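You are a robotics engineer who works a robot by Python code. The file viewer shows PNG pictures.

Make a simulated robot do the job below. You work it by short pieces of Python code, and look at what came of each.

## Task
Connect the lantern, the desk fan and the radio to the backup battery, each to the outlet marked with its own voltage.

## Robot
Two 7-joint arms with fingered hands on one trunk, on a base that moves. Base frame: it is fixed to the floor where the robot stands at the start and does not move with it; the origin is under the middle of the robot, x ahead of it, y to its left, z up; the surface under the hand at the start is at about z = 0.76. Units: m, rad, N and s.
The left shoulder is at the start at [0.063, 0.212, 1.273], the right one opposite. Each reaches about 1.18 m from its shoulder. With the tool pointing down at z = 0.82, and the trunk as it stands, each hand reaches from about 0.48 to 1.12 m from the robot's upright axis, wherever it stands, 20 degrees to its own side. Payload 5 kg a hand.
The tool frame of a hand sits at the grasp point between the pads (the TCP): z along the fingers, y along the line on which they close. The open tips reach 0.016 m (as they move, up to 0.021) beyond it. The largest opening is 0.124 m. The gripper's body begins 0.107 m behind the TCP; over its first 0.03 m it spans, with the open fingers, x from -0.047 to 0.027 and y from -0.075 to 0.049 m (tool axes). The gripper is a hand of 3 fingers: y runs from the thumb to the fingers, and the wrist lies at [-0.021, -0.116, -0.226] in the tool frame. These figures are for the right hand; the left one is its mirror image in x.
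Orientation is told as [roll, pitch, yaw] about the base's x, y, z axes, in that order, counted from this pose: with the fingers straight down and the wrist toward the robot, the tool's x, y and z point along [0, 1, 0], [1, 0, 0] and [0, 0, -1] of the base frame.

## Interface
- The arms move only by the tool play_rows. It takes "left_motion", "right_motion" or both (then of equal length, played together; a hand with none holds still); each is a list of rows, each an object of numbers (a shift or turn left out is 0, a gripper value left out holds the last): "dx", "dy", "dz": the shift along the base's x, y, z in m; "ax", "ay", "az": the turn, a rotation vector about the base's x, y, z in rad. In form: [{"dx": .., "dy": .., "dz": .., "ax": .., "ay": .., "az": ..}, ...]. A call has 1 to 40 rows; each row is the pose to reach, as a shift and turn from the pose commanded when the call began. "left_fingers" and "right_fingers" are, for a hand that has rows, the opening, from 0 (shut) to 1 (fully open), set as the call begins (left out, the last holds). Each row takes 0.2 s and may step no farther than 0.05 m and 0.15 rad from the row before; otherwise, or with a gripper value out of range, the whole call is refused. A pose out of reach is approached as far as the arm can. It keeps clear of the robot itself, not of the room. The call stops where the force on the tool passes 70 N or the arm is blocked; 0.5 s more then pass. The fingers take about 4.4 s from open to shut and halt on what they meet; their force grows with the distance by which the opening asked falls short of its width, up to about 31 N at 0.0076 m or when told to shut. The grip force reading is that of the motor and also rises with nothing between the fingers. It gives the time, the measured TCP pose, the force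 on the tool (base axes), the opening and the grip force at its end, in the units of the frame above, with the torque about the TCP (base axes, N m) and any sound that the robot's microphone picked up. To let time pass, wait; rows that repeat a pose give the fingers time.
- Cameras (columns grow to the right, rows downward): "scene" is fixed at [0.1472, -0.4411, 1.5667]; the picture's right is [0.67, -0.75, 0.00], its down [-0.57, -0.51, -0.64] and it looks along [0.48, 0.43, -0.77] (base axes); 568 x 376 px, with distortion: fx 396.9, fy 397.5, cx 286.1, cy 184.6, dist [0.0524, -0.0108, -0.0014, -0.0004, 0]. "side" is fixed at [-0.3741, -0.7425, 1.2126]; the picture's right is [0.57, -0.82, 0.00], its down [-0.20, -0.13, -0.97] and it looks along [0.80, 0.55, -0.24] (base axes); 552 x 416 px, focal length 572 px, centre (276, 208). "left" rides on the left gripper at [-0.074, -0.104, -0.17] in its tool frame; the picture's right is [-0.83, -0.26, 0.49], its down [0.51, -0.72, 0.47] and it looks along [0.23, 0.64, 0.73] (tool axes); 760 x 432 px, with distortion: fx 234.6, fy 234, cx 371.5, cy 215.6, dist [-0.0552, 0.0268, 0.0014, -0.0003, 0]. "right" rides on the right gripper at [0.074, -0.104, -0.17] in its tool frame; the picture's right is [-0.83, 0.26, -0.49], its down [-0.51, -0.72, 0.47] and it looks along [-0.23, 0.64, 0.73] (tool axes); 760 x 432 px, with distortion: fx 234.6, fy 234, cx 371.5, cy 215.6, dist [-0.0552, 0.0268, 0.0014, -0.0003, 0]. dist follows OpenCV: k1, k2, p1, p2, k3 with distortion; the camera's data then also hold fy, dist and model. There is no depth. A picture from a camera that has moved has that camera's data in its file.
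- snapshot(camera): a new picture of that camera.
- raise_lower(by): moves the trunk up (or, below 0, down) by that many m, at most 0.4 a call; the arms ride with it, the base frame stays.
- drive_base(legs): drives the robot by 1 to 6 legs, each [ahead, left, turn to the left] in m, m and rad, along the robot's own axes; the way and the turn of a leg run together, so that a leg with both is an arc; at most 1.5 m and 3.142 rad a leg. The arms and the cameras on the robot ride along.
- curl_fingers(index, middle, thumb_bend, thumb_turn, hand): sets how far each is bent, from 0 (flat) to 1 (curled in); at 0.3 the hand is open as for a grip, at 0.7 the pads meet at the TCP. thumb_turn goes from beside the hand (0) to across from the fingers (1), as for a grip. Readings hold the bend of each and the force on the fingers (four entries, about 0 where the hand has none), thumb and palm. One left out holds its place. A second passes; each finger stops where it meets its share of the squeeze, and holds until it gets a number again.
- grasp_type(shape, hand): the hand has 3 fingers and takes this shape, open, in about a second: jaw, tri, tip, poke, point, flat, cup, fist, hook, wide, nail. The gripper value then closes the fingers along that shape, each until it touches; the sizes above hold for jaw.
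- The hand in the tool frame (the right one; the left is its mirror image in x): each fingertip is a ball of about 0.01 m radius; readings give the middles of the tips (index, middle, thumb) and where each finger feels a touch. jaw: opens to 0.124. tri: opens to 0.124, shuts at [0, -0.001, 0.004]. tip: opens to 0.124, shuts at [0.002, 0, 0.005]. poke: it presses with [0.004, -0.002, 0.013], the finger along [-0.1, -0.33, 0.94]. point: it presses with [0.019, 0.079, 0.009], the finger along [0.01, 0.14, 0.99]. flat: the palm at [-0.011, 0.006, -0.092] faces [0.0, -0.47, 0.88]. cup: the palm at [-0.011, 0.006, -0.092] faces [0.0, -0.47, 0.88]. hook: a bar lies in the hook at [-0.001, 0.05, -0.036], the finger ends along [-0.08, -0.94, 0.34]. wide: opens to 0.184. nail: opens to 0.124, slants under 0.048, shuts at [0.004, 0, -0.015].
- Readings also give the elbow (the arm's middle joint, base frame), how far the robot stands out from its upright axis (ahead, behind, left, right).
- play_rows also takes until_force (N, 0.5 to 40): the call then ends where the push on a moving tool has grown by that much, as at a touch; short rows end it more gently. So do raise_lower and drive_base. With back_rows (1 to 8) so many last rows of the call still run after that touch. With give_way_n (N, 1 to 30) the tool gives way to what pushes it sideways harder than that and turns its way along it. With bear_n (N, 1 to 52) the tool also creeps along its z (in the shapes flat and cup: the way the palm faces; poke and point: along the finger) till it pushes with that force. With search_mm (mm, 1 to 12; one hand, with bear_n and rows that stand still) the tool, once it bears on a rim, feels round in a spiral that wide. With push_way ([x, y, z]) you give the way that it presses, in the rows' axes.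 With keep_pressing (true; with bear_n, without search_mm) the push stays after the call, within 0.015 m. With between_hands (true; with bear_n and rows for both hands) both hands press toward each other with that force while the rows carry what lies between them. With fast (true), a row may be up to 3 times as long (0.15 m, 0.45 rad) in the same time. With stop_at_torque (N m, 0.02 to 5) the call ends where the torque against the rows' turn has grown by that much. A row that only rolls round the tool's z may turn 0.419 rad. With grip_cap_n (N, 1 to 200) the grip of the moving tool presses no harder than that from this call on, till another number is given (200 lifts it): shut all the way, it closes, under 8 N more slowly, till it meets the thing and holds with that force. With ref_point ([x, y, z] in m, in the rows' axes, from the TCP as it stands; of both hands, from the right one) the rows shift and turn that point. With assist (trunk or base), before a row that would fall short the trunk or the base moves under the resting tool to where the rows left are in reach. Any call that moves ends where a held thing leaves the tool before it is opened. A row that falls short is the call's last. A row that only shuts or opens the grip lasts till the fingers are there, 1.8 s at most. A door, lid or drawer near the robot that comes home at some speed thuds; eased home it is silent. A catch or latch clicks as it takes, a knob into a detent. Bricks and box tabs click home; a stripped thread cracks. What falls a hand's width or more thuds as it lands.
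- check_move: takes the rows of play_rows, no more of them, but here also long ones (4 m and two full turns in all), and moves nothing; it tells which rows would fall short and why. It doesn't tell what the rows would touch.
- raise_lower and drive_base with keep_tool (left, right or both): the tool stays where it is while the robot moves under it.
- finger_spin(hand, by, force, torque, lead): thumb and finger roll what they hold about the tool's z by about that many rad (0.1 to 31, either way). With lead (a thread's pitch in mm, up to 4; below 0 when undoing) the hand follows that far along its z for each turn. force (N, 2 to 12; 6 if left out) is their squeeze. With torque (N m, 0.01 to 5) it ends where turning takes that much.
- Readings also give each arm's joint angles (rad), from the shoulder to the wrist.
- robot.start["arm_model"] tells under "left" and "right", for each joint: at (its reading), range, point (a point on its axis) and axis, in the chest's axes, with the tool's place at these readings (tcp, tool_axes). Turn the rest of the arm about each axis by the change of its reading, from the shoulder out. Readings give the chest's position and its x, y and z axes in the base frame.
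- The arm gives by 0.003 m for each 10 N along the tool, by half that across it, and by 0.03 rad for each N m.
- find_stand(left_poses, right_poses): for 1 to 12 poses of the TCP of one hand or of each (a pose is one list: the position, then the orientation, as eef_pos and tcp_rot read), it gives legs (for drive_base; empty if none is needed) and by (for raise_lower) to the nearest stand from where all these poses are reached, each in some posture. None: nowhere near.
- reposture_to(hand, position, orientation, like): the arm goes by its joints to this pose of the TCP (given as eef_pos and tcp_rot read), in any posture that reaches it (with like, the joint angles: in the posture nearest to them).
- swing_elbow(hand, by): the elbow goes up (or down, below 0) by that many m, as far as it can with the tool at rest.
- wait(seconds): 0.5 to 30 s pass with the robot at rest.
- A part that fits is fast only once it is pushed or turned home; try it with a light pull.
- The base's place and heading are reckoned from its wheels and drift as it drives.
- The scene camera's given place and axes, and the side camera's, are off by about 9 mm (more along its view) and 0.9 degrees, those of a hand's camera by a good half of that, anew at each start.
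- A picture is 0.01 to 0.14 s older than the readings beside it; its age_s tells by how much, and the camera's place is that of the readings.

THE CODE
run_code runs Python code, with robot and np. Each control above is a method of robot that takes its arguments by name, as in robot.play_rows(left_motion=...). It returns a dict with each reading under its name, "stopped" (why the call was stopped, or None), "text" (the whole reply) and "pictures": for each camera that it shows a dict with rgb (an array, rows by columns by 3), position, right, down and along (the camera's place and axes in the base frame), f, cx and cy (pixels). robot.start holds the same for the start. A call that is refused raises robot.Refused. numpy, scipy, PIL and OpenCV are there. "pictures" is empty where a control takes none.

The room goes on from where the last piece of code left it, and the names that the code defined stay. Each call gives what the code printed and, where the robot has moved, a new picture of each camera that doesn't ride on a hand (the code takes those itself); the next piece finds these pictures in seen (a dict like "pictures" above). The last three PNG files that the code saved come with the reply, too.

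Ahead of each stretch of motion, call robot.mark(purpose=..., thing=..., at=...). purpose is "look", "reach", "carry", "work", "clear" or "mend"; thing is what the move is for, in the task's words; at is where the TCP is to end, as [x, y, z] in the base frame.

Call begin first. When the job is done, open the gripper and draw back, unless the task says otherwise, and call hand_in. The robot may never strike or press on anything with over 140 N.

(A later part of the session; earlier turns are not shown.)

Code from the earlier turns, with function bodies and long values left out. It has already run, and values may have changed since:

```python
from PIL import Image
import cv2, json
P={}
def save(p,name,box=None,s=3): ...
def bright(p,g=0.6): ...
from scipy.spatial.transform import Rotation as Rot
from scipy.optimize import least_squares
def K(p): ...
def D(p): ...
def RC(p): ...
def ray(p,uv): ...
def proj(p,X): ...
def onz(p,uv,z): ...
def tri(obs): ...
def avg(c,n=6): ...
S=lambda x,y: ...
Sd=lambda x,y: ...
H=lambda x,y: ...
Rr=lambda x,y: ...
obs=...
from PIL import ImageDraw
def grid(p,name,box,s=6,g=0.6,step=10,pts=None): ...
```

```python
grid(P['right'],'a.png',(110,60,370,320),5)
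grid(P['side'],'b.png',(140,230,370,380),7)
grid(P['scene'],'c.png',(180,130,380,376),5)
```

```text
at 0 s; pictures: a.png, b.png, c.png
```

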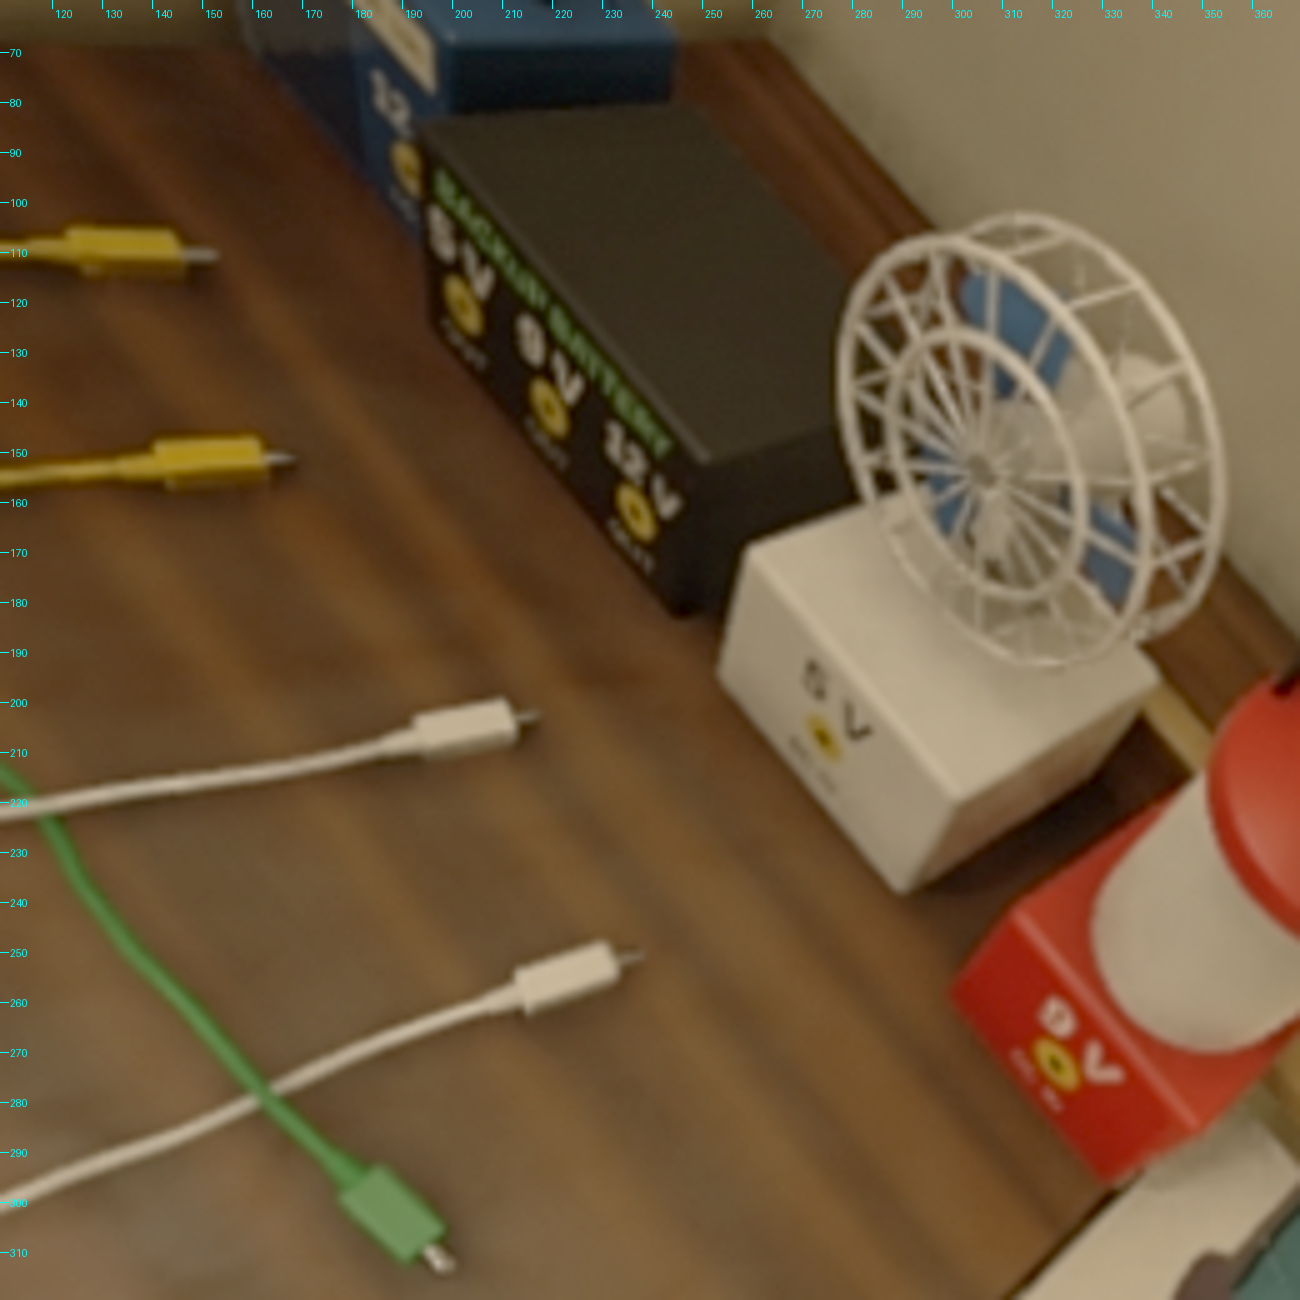

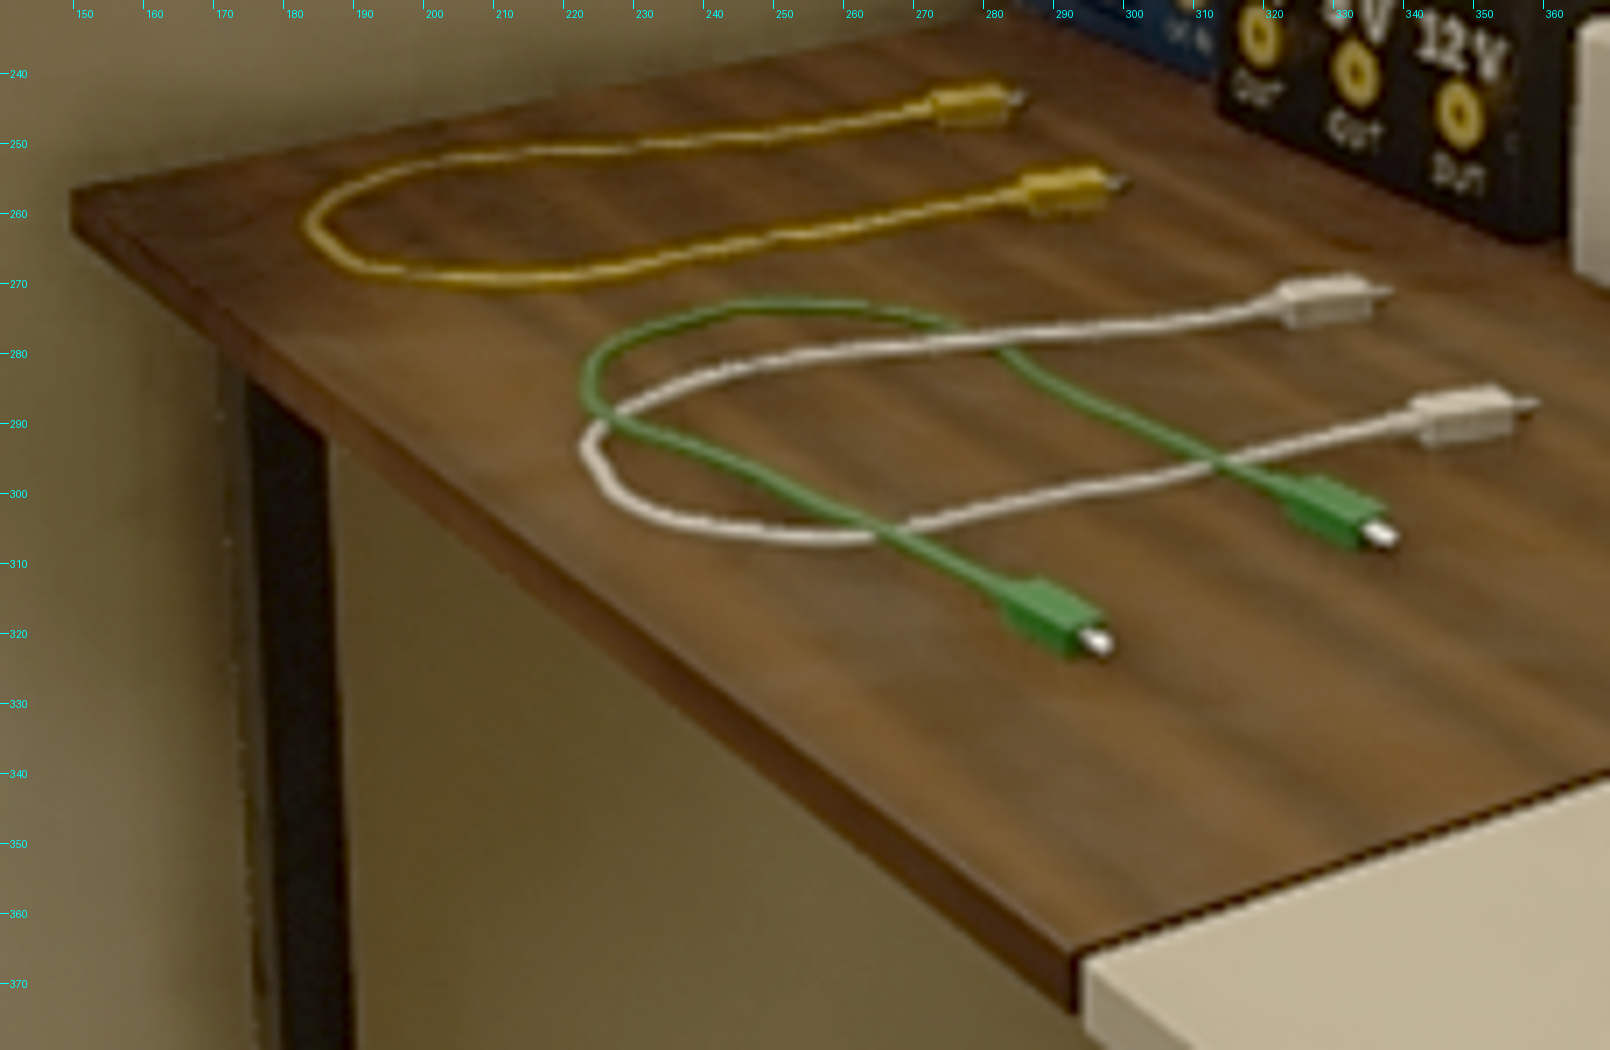

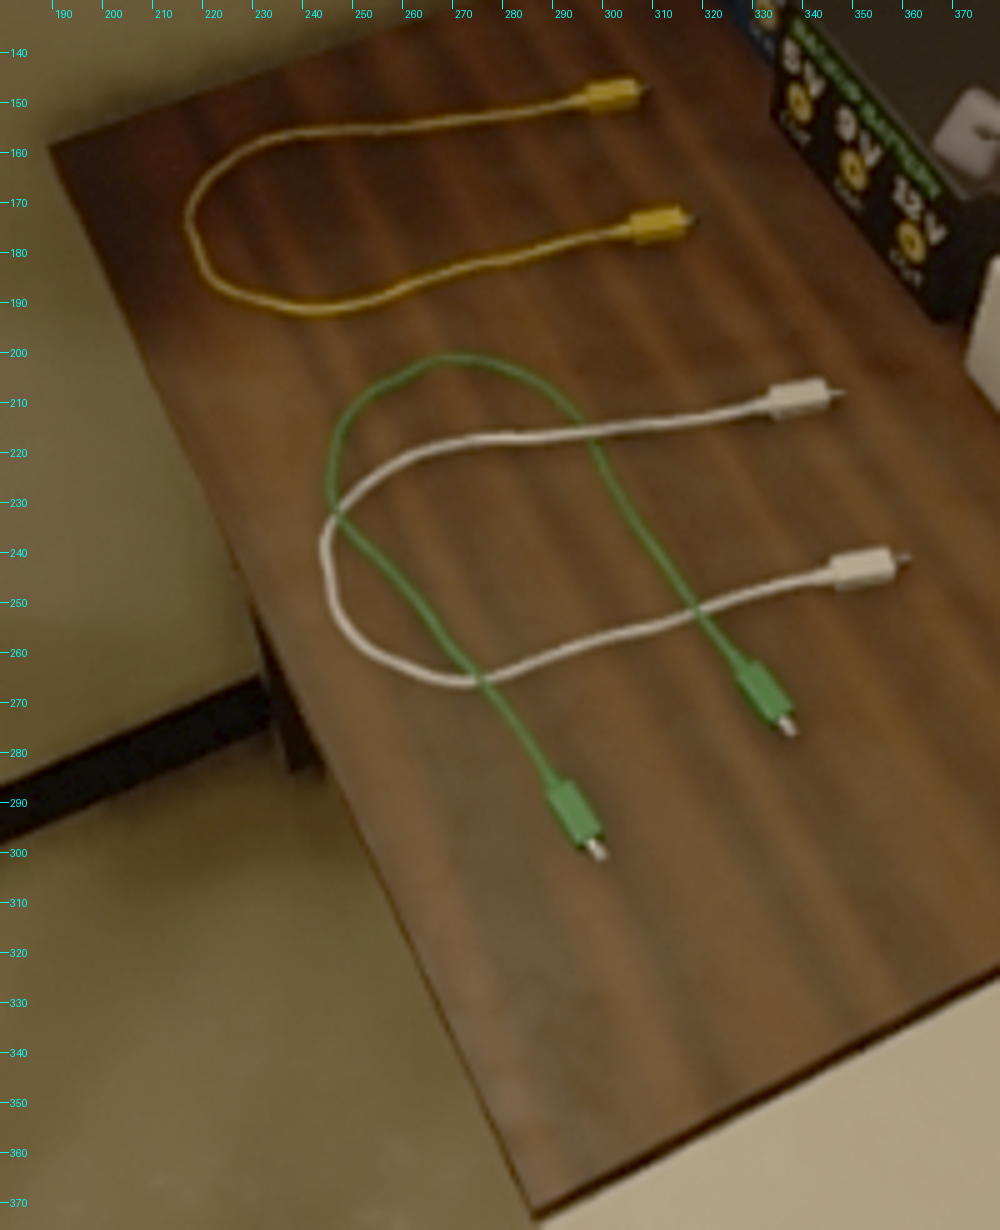

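```python
def G(box,s): return lambda x,y:(x/s+box[0]-.5,y/s+box[1]-.5)
V={c+'0':(c,P[c]) for c in P}
OB=[]  # view, point, uv, sigma
def add(v,g,sig=0.5,**kw):
    for k,xy in kw.items(): OB.append((v,k,np.array(g(*xy)),sig))
add('side0',G((270,170),7),.3,radio=(280,402),b5=(349,456),b9=(446,494),b12=(549,536),fan=(790,630),lan=(1132,788))
add('side0',G((270,170),7),.7,y1t=(120,517),y2t=(221,602),w1t=(484,711),w2t=(631,823),g1t=(482,960),
    bTR=(613,380),bBR=(612,665),bBL=(307,530),bTL=(310,275),fTL=(668,447),fTR=(938,548),fBL=(662,690),fBR=(926,803),lTL=(1018,590),lTR=(1287,690),lBL=(1002,857),lBR=(1270,982),rTL=(106,140),rBL=(104,430),rTR=(330,207),hub=(868,172))
add('side0',G((140,230),7),.7,g2t=(1105,647),tFL=(71,191),tFR=(1075,950))
add('scene0',G((290,70),6),.3,radio=(258,374),b5=(299,482),b9=(364,565),b12=(433,651),fan=(595,848),lan=(816,1168))
add('scene0',G((290,70),6),.7,y1t=(122,466),y2t=(180,622),w1t=(354,831),w2t=(432,1029),g1t=(292,1240),bBR=(467,750),bBL=(264,497),bTL=(282,342),fTL=(530,672),fTR=(715,897),fBL=(497,797),fBR=(672,1012),lBR=(880,1328),rTL=(149,98),rTR=(310,277),rBL=(138,282),tBL=(553,141))
add('scene0',G((180,130),5),.7,g2t=(603,856),tFL=(48,147),tFR=(535,1219))
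add('left0',G((370,60),4),.4,radio=(318,454),b5=(480,447),b9=(620,412),b12=(779,373),fan=(1221,260))
add('left0',G((370,60),4),1.,y1t=(338,614),y2t=(574,614),w1t=(973,525),bTR=(899,227),bBR=(846,408),bBL=(426,505),bTL=(391,376),fTL=(998,230),fBL=(938,391),fBR=(1468,270),rTL=(35,420),rTR=(344,315),rBL=(124,546))
add('left0',G((0,0),2),1.,tFL=(794,818))
add('right0',G((110,60),5),.4,radio=(408,168),b5=(464,306),b9=(549,408),b12=(636,513),fan=(824,739),lan=(1056,1064))
add('right0',G((110,60),5),1.,y1t=(219,255),y2t=(296,458),w1t=(541,716),w2t=(643,956),g1t=(447,1267),bTR=(707,460),bBR=(680,620),bBL=(429,325),bTL=(418,122),fTL=(748,548),fTR=(956,806),fBL=(717,675),fBR=(903,895),lTL=(1014,908),lTR=(1199,1128),lBL=(949,993),lBR=(1108,1184),hub=(982,470))
add('right0',G((0,80),4),2.,g2t=(421,1243))
CE={c:np.zeros(6) for c in P}
def corr(c,p,e=None):
    e=CE[c] if e is None else e
    R=RC(p); q=dict(p); q['position']=np.array(p['position'])+R@e[:3]
    R2=R@Rot.from_rotvec(e[3:]).as_matrix(); q['right'],q['down'],q['along']=R2.T
    return q
def fproj(p,R,o,X):
    Xc=(X-o)@R; x=Xc[:,0]/Xc[:,2];y=Xc[:,1]/Xc[:,2];k1,k2,p1,p2,k3=D(p);r=x*x+y*y;f=1+k1*r+k2*r*r
    return np.c_[(x*f+2*p1*x*y+p2*(r+2*x*x))*p['f']+p['cx'],(y*f+p1*(r+2*y*y)+2*p2*x*y)*p.get('fy',p['f'])+p['cy']]
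X={}
KNOWN={}
EXTRA=[]
def BA(verbose=True):
    names=sorted({o[1] for o in OB}); cams=list(CE)
    for n in names:
        if n not in X:
            ob=[(corr(*V[v]),uv) for v,k,uv,s in OB if k==n]
            X[n]=KNOWN[n][0] if n in KNOWN else (tri(ob)[0] if len(ob)>1 else onz(*ob[0],0.77))
    hv=[v for v in V if V[v][0] in('left','right')]
    x0=np.r_[np.concatenate([CE[c] for c in cams]),np.concatenate([X[n] for n in names]),np.zeros(6*len(hv))]
    byv={v:[o for o in OB if o[0]==v] for v in V}
    R0={v:RC(V[v][1]) for v in V}
    def f(x,rep=False):
        e=dict(zip(cams,x[:24].reshape(4,6))); Y=dict(zip(names,x[24:24+3*len(names)].reshape(-1,3))); ve=dict(zip(hv,x[24+3*len(names):].reshape(-1,6))); r=[]
        for v,ol in byv.items():
            if not ol: continue
            c,p=V[v]; ee=e[c]+ve.get(v,0)
            d=fproj(p,R0[v]@Rot.from_rotvec(ee[3:]).as_matrix(),p['position']+R0[v]@ee[:3],np.array([Y[o[1]] for o in ol]))-np.array([o[2] for o in ol])
            r.append((d/np.array([o[3] for o in ol])[:,None]).ravel())
            if rep: print(v,'rms %.2f'%np.sqrt((d**2).mean()),[(o[1],np.round(dd,1).tolist()) for o,dd in zip(ol,d) if np.abs(dd).max()>2*o[3]])
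        for c in cams:
            k=1 if c in('scene','side') else .55
            r.append(e[c]/(k*np.array([.005,.005,.008,.009,.009,.009])))
        for v in hv: r.append(ve[v]/np.array([.0004]*3+[.0008]*3))
        for grp,s in [(['tFL','tFR','tBL'],.001),(['bBR','bBL','fBL','fBR','lBL','lBR','rBL'],.001),(['y1t','y2t','w1t','w2t','g1t','g2t'],.0007),(['b5','b9','b12'],.0001),(['bTL','bTR'],.001),(['fTL','fTR'],.001),(['lTL','lTR'],.001)]:
            z=np.array([Y[n][2] for n in grp]); r.append((z-z.mean())/s)
        for n,(p_,s) in KNOWN.items():
            if n in Y: r.append((Y[n]-p_)/s)
        for fn in EXTRA: r.append(np.atleast_1d(fn(Y)))
        if rep: return e,Y
        return np.concatenate(r)
    s=least_squares(f,x0,loss='soft_l1',x_scale=0.01)
    e,Y=f(s.x,True); CE.update(e); X.update(Y)
    for c in cams: print(c,CE[c])
    if verbose:
        for n in names: print(n,X[n])
BA()
def yawn(a,b): d=X[a]-X[b]; return np.degrees(np.arctan2(d[1],d[0]))-90, np.linalg.norm(d)
for a,b in [('b5','b12'),('bTL','bTR'),('bBL','bBR'),('fTL','fTR'),('fBL','fBR'),('lTL','lTR'),('lBL','lBR'),('rTL','rTR'),('tFL','tFR'),('tBL','tFL')]: print(a,b,yawn(a,b))
```

```text
scene0 rms 0.19 []
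side0 rms 0.24 []
left0 rms 0.34 []
right0 rms 0.26 []
scene [ 0.0001  0.0017 -0.0065 -0.0067  0.0041  0.0157]
side [-0.002   0.0024  0.006  -0.0045 -0.0047  0.0064]
left [-0.0001  0.0009 -0.0041 -0.0003  0.0024  0.0026]
right [ 0.0009 -0.0013  0.0043  0.0031  0.0016 -0.0151]
b12 [ 0.7594 -0.1566  0.8018]
b5 [ 0.8025 -0.0552  0.8018]
b9 [ 0.781  -0.1059  0.8018]
bBL [ 0.8161 -0.0295  0.764 ]
bBR [ 0.7528 -0.184   0.7635]
bTL [ 0.815  -0.0306  0.861 ]
bTR [ 0.7511 -0.1828  0.861 ]
fBL [ 0.7395 -0.2086  0.7637]
fBR [ 0.695  -0.317   0.7634]
fTL [ 0.7404 -0.2081  0.8452]
fTR [ 0.6926 -0.3174  0.8448]
fan [ 0.7155 -0.2624  0.8019]
g1t [ 0.5178 -0.2637  0.7662]
g2t [ 0.4191 -0.2354  0.7662]
hub [ 0.7385 -0.2713  0.9426]
lBL [ 0.6674 -0.3517  0.7637]
lBR [ 0.6291 -0.4411  0.7631]
lTL [ 0.6693 -0.3513  0.8442]
lTR [ 0.6309 -0.4403  0.8441]
lan [ 0.6458 -0.3954  0.8018]
rBL [0.8968 0.1115 0.7633]
rTL [0.8934 0.1083 0.88  ]
rTR [ 0.8366 -0.0264  0.8825]
radio [0.8479 0.0019 0.8019]
tBL [1.1337 0.014  0.7604]
tFL [0.5367 0.2635 0.7603]
tFR [ 0.296  -0.3058  0.7605]
w1t [ 0.6848 -0.1731  0.7662]
w2t [ 0.6256 -0.2532  0.7663]
y1t [0.7881 0.0328 0.7662]
y2t [ 0.7281 -0.0475  0.7663]
b5 b12 (np.float64(-23.003841960916503), np.float64(0.11024037804069042))
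bTL bTR (np.float64(-22.739415277497216), np.float64(0.165062612727023))
bBL bBR (np.float64(-22.30500775484434), np.float64(0.16696707240947323))
fTL fTR (np.float64(-23.624175423024695), np.float64(0.11932831585393333))
fBL fBR (np.float64(-22.297088892112797), np.float64(0.11720331349509715))
lTL lTR (np.float64(-23.35255336854054), np.float64(0.096932819258678))
lBL lBR (np.float64(-23.221210905261586), np.float64(0.09732455893301448))
rTL rTR (np.float64(-22.856873056232416), np.float64(0.14629591875585432))
tFL tFR (np.float64(-22.920604042212204), np.float64(0.6181044091441316))
tBL tFL (np.float64(-112.67781380769739), np.float64(0.6470821163397054))
at 0 s; pictures: none, as the robot has not moved
```

```python
TH=np.radians(-22.9); U=np.array([np.cos(TH),np.sin(TH),0]); W=np.array([-np.sin(TH),np.cos(TH),0]); Z=np.array([0,0,1.]); RT=np.c_[U,W,Z]
def T(x): return np.array(x)@RT
def B(t): return np.array(t)@RT.T
for n in X: print(n,T(X[n]))
def top(c,p,z,u0,u1,v0,v1,res=0.0005,name=None,g=0.6,step=0.05,pts=None):
    q=corr(c,p); us=np.arange(u1,u0,-res); vs=np.arange(v1,v0,-res)
    vv,uu=np.meshgrid(vs,us); Xs=B(np.c_[uu.ravel(),vv.ravel(),np.full(uu.size,z)])
    uv=fproj(q,RC(q),q['position'],Xs).astype(np.float32)
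    Xc=(Xs-q['position'])@RC(q); uv[Xc[:,2]<0.02]=-10
    im=cv2.remap(bright(p,g),uv[:,0].reshape(uu.shape),uv[:,1].reshape(uu.shape),cv2.INTER_CUBIC)
    im=Image.fromarray(im); d=ImageDraw.Draw(im)
    for u in np.arange(np.ceil(u0/step)*step,u1,step):
        d.text((2,(u1-u)/res-5),'%.3f'%u,fill='cyan')
        for v in np.arange(np.ceil(v0/step)*step,v1,step):
            x,y=(v1-v)/res,(u1-u)/res; d.line([(x-2,y),(x+2,y)],fill='cyan');d.line([(x,y-2),(x,y+2)],fill='cyan')
    for v in np.arange(np.ceil(v0/step)*step,v1,step): d.text(((v1-v)/res-12,2),'%.3f'%v,fill='cyan')
    if pts is not None:
        for t in pts:
            x,y=(v1-t[1])/res,(u1-t[0])/res; d.ellipse([x-3,y-3,x+3,y+3],outline='magenta')
    if name: im.save(name)
    return im
top('scene',P['scene'],0.766,0.36,0.9,-0.22,0.5,name='a.png')
def cat(ims,name,n=3):
    w=max(i.width for i in ims);h=max(i.height for i in ims);o=Image.new('RGB',(w*min(n,len(ims)),h*((len(ims)+n-1)//n)))
    for k,i in enumerate(ims): o.paste(i,(k%n*w,k//n*h))
    o.save(name)
ims=[]
for n,c in [('y1t','left'),('y2t','left'),('w1t','left'),('w2t','right'),('g1t','right'),('g2t','right')]:
    t=T(X[n]); t=t+([-.025,0,0] if n[0]!='g' else [0,.025,0])
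    ims.append(top(c,P[c],0.772,t[0]-.04,t[0]+.04,t[1]-.04,t[1]+.04,0.00016,step=.01))
cat(ims,'b.png')
```

```text
b12 [0.7605 0.1512 0.8018]
b5 [0.7607 0.2615 0.8018]
b9 [0.7606 0.2064 0.8018]
bBL [0.7633 0.2904 0.764 ]
bBR [0.765  0.1234 0.7635]
bTL [0.7626 0.2889 0.861 ]
bTR [0.7631 0.1239 0.861 ]
fBL [0.7624 0.0956 0.7637]
fBR [ 0.7636 -0.0216  0.7634]
fTL [0.763  0.0964 0.8452]
fTR [ 0.7615 -0.0229  0.8448]
fan [0.7613 0.0367 0.8019]
g1t [ 0.5796 -0.0414  0.7662]
g2t [ 0.4777 -0.0538  0.7662]
hub [0.7858 0.0375 0.9426]
lBL [ 0.7517 -0.0642  0.7637]
lBR [ 0.7511 -0.1616  0.7631]
lTL [ 0.7532 -0.0632  0.8442]
lTR [ 0.7525 -0.1601  0.8441]
lan [ 0.7488 -0.1129  0.8018]
rBL [0.7828 0.4517 0.7633]
rTL [0.7809 0.4475 0.88  ]
rTR [0.781  0.3012 0.8825]
radio [0.7804 0.3317 0.8019]
tBL [1.0389 0.4541 0.7604]
tFL [0.3918 0.4516 0.7603]
tFR [ 0.3916 -0.1665  0.7605]
w1t [0.6982 0.107  0.7662]
w2t [0.6748 0.0101 0.7663]
y1t [0.7132 0.3369 0.7662]
y2t [0.6892 0.2395 0.7663]
at 0 s; pictures: a.png, b.png
```

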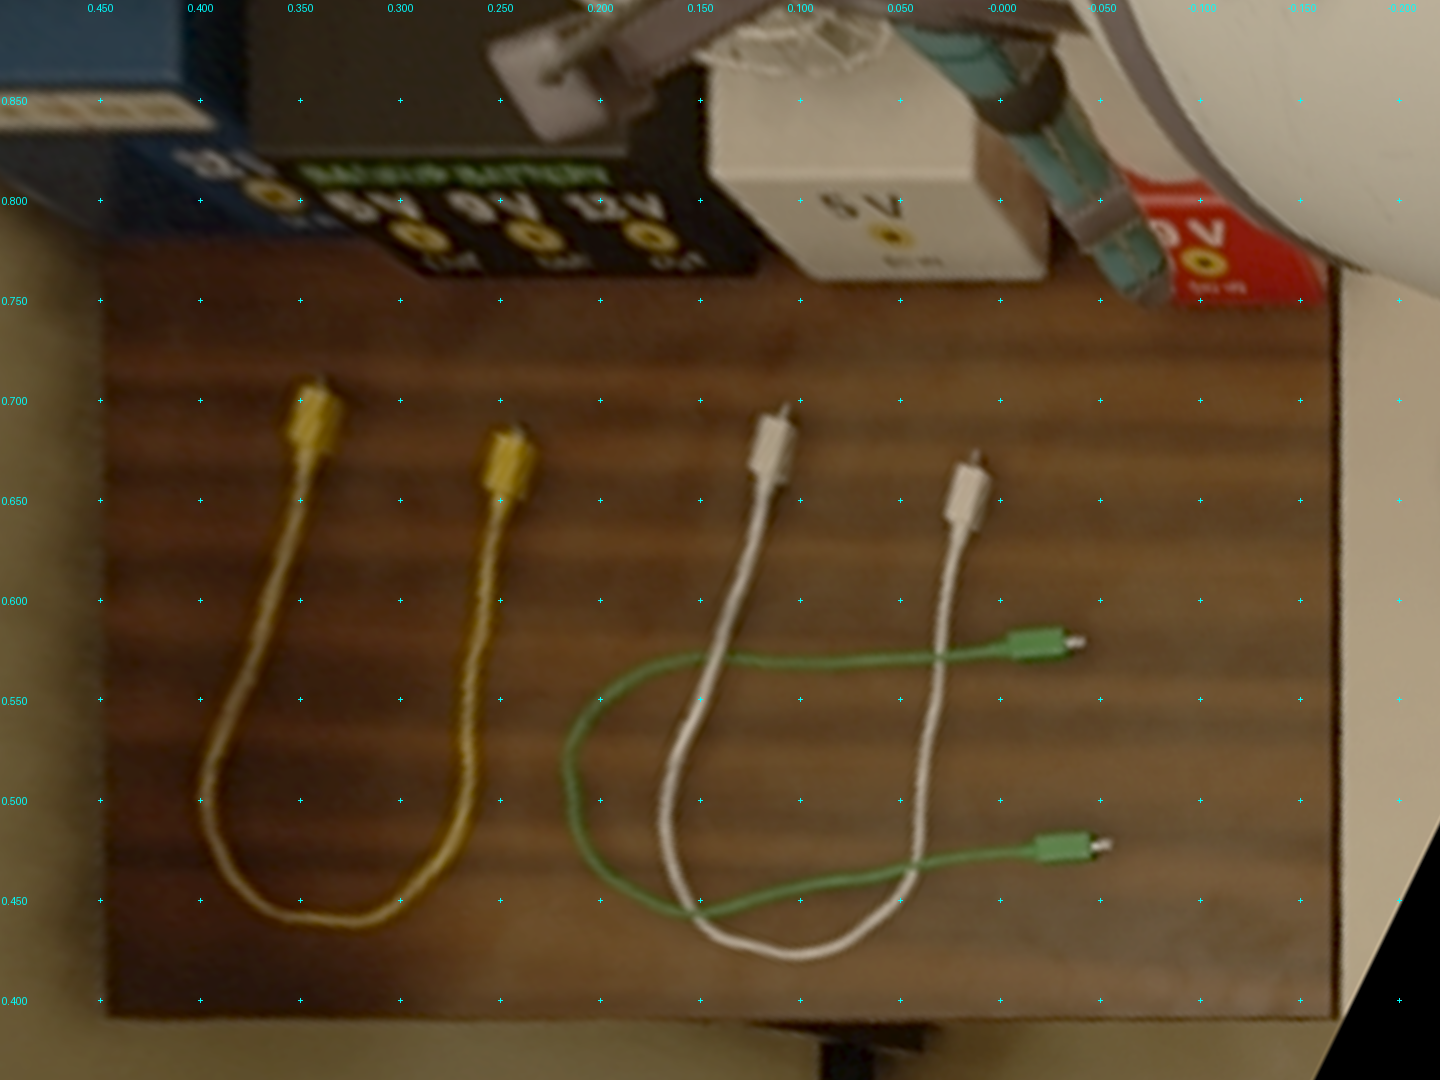

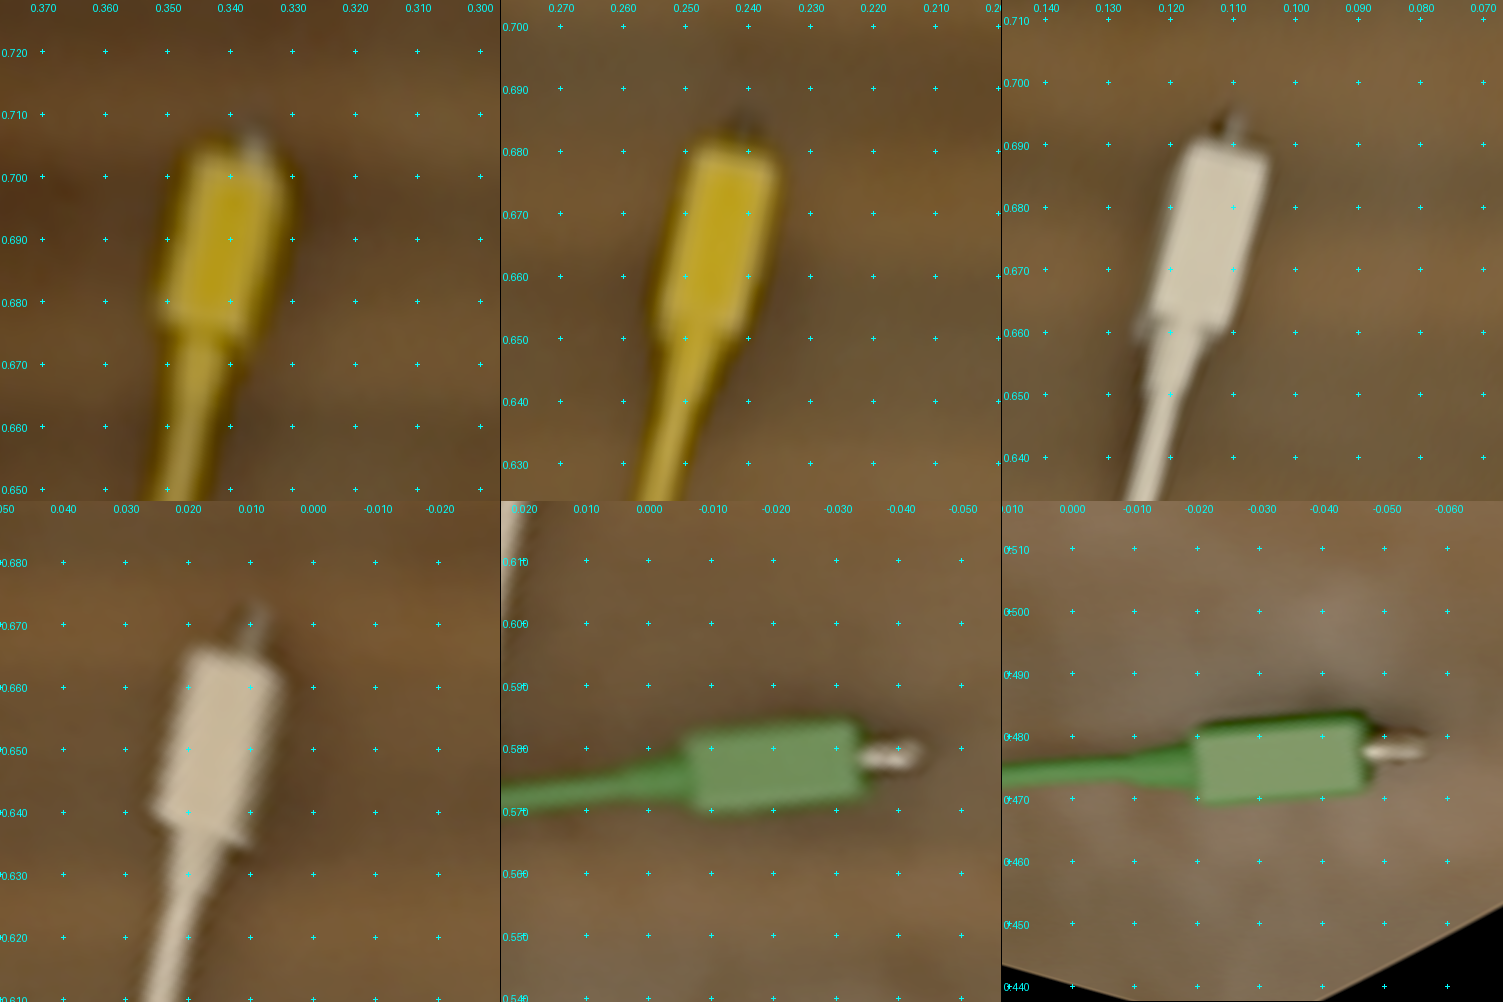

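```python
R00=np.array([[0,1,0],[1,0,0],[0,0,-1.]]).T
def Rtool(r,h='right'): return Rot.from_euler('xyz',r[h+'_tcp_rot']).as_matrix()@R00
def rpy(R): return Rot.from_matrix(R@R00.T).as_euler('xyz')
def Rgrip(yaw,tilt,roll=0):
    # yaw: plug heading in table frame (deg); tilt: hand leans back toward the cable
    a=np.radians(yaw); f=B([np.cos(a),np.sin(a),0]); y=np.cross(Z,f); t=np.radians(tilt)
    z=-Z*np.cos(t)+f*np.sin(t); R=np.c_[np.cross(y,z),y,z]
    return Rot.from_rotvec(f*np.radians(roll)).as_matrix()@R
robot.mark(purpose='reach',thing='yellow cable plug',at=B([0.666,0.245,0.77]).tolist())
r=robot.grasp_type(shape='nail',hand='right'); print(r['text'])
for tilt in (20,35,50):
    poses=[list(B(t))+list(rpy(Rgrip(y,tilt))) for t,y in [([.666,.245,.76],-12),([.77,.332,.80],0),([.74,-.113,.80],0),([.578,-.02,.76],-85),([.476,-.033,.76],-85),([.65,.015,.76],-14)]]
    print(tilt,robot.find_stand(right_poses=[[float(a) for a in p] for p in poses])['text'])
grid(avg('right'),'a.png',(280,120,560,400),4)
grid(avg('side'),'b.png',(330,0,490,190),6)
```

```text
time: 0.9
left_eef_pos: [0.643, 0.1396, 0.9996]
left_tcp_rot: [-0.001, 0.0, 0.0]
left_force: [-1.0, 1.1, -0.1]
left_moment: [-0.01, 0.0, 0.02]
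left_opening: 0.1234
left_finger_force: 0.1
left_shape: jaw
left_bend: [0.3, 0.3, 0.3, 0.97]
left_finger forces: [0.1, 0.1, 0.0, 0.0, 0.2, 0.1]
left_fingertips: [[-0.0102, 0.0705, 0.0037], [0.0162, 0.0709, 0.0054], [0.0, -0.0713, 0.0018]]
left_joint angles: [0.867, 0.134, -0.206, 2.236, 0.098, -2.011, 0.271]
left_elbow: [0.3006, 0.2682, 0.8594]
right_eef_pos: [0.5716, -0.3935, 1.0349]
right_tcp_rot: [0.0, 0.0, 0.0]
right_force: [0.8, -0.1, -0.3]
right_moment: [-0.01, -0.04, 0.0]
right_opening: 0.119
right_finger_force: 0.0
right_shape: nail
right_bend: [0.32, 0.9, 0.3, 0.97]
right_finger forces: [0.0, 0.0, 0.0, 0.0, 0.1, 0.0]
right_fingertips: [[0.0012, 0.0673, 0.003], [-0.0137, -0.0031, -0.0509], [-0.0003, -0.072, 0.0012]]
right_joint angles: [0.248, 1.918, -0.042, 2.302, 1.07, -0.768, 1.094]
right_elbow: [0.1248, -0.6611, 1.4221]
trunk travel left (down, up): [-0.465, 0.099]
robot x, y, heading: [0.0011, -0.0008, -0.0]
stands out: [0.738, 0.26, 0.339, 0.757]
chest position: [0.0448, 0.0005, 1.2798]
chest axes: [[0.9124, 0.0, -0.4093], [0.0, 1.0, 0.0], [0.4093, 0.0, 0.9124]]
20 legs: []
by: 0.0
35 legs: []
by: 0.0
50 legs: []
by: 0.0
at 1 s; pictures: scene, side, a.png, b.png
```

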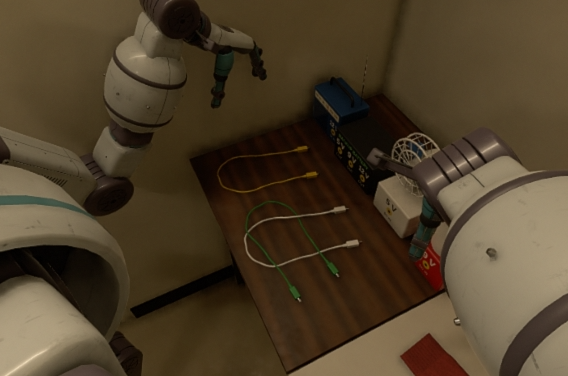

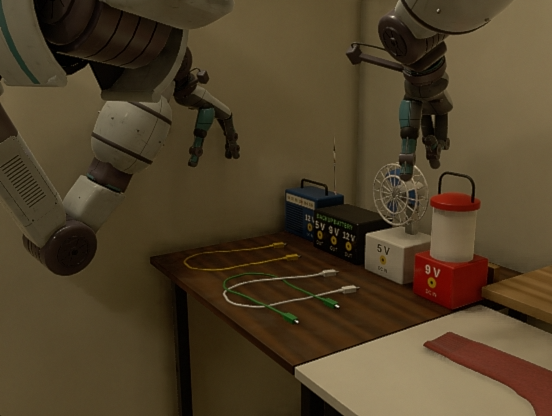

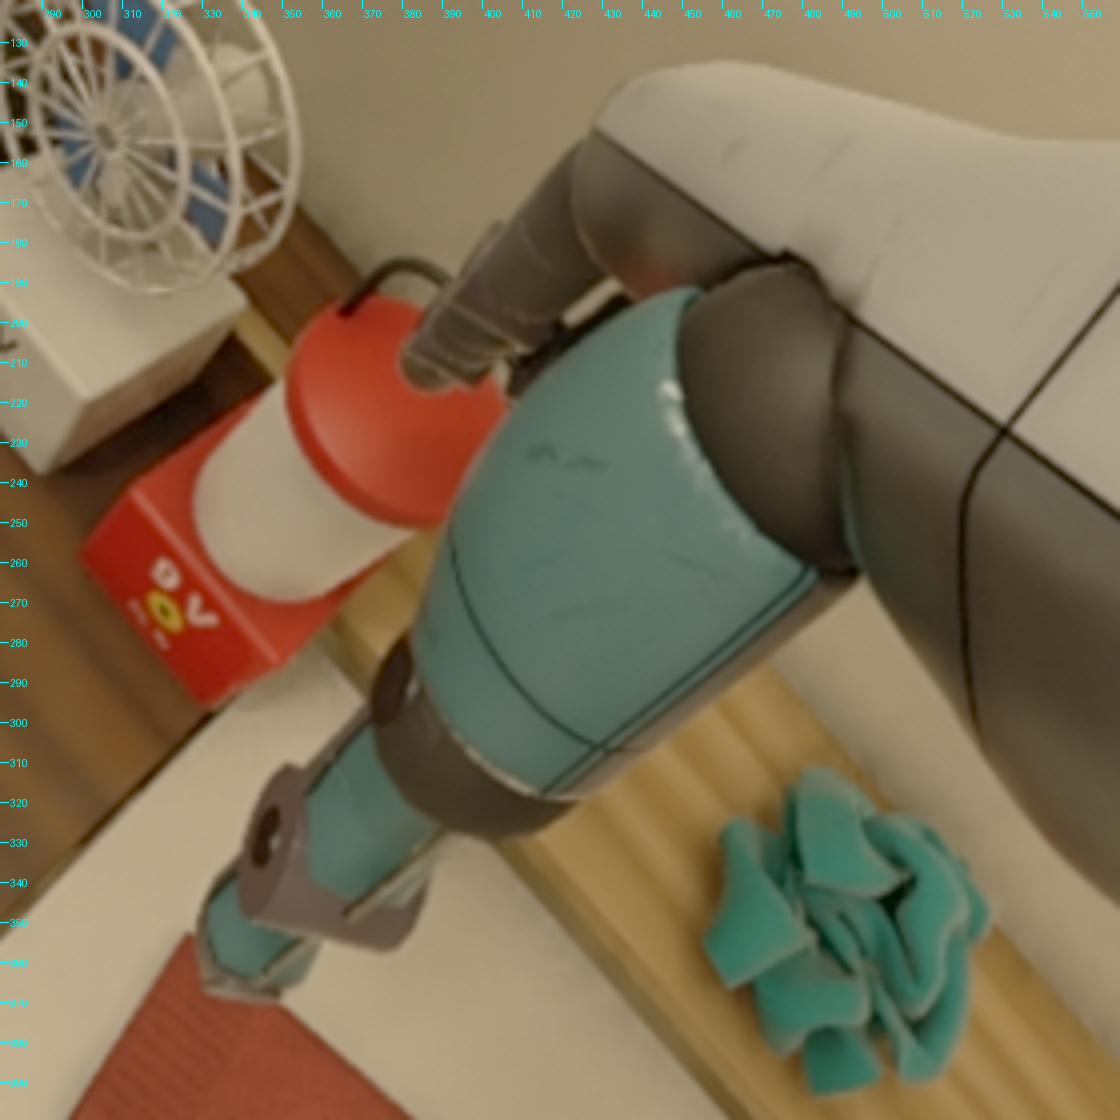

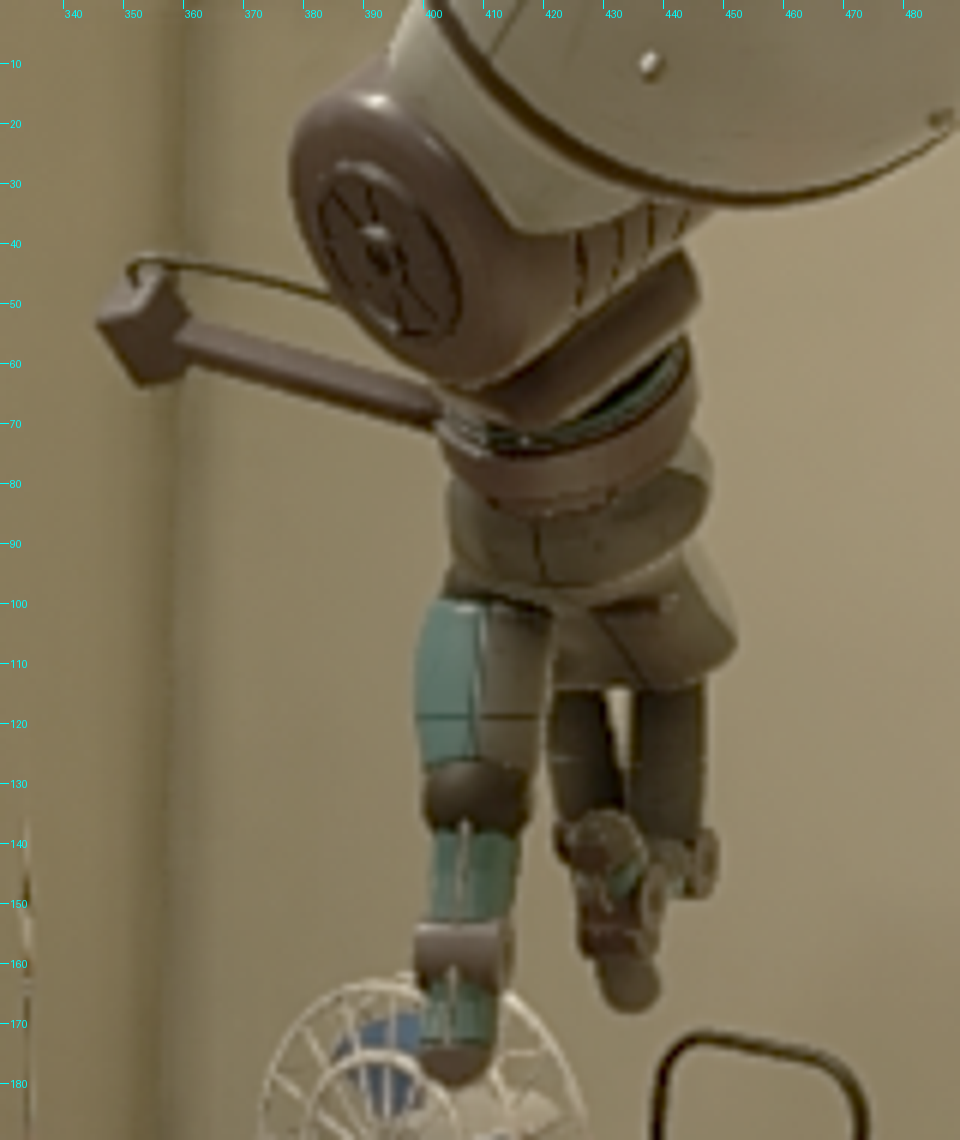

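```python
ps=avg('side'); q=corr('side',ps); Rt=Rtool(r); pt=np.array(r['right_eef_pos']); g=G((330,0),6)
print(proj(q,pt+np.array(r['right_fingertips'])@Rt.T), g(633,985),g(603,842),g(456,1052))
def onplane(q,uv,p0,n):
    o,d=ray(q,uv); return o+d*((p0-o)@n)/(d@n)
for nm,xy in [('DIP',(656,895)),('PIP',(707,860)),('PIPlow',(700,897)),('DIPlow',(650,935))]:
    for x in(-.026,-.029):
        print(nm,(onplane(q,g(*xy),pt+Rt[:,0]*x,Rt[:,0])-pt)@Rt)
grid(ps,'a.png',(385,105,460,190),14,g=0.45,pts=proj(q,pt+np.array(r['right_fingertips'])@Rt.T))
qs=corr('scene',P['scene'])
print('wall base',[T(onz(qs,uv,0)) for uv in [(134,318),(230,279)]])
g=G((270,170),7)
for nm,xy in [('capL',(1122,225)),('capR',(1475,235)),('captop',(1300,158)),('handle',(1300,28))]:
    print(nm,T(onplane(corr('side',P['side']),g(*xy),B([.80,-.113,0]),np.array([.95,.31,0]))))
print(T(tri([(corr('scene',P['scene']),(366,55)),(corr('side',P['side']),(334,136)),(corr('left',P['left']),(407,37))])[0]))
r0=robot.start; Rl=Rtool(r0,'left'); pl=np.array(r0['left_eef_pos'])
grid(P['side'],'b.png',(170,90,250,175),12,g=0.45,pts=proj(corr('side',P['side']),pl+np.array(r0['left_fingertips'])@Rl.T))
grid(P['scene'],'c.png',(195,35,280,120),12,g=0.45,pts=proj(corr('scene',P['scene']),pl+np.array(r0['left_fingertips'])@Rl.T))
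```

```text
[[435.6313 164.1496]
 [431.7824 139.2386]
 [406.9566 175.3852]] (435.0, 163.66666666666666) (430.0, 139.83333333333334) (405.5, 174.83333333333334)
DIP [-0.026  -0.0009 -0.0356]
DIP [-0.029  -0.0098 -0.0369]
PIP [-0.026   0.0415 -0.0406]
PIP [-0.029   0.0323 -0.0419]
PIPlow [-0.026   0.0374 -0.0304]
PIPlow [-0.029   0.0282 -0.0317]
DIPlow [-0.026  -0.0039 -0.0247]
DIPlow [-0.029  -0.0127 -0.0261]
wall base [array([0.0184, 0.4639, 0.    ]), array([0.4197, 0.45  , 0.    ])]
capL [ 0.7699 -0.0783  0.9512]
capR [ 0.83   -0.1475  0.954 ]
captop [ 0.7997 -0.1126  0.9726]
handle [ 0.7981 -0.1109  1.0083]
[0.8473 0.324  1.0308]
at 1 s; pictures: a.png, b.png, c.png
```

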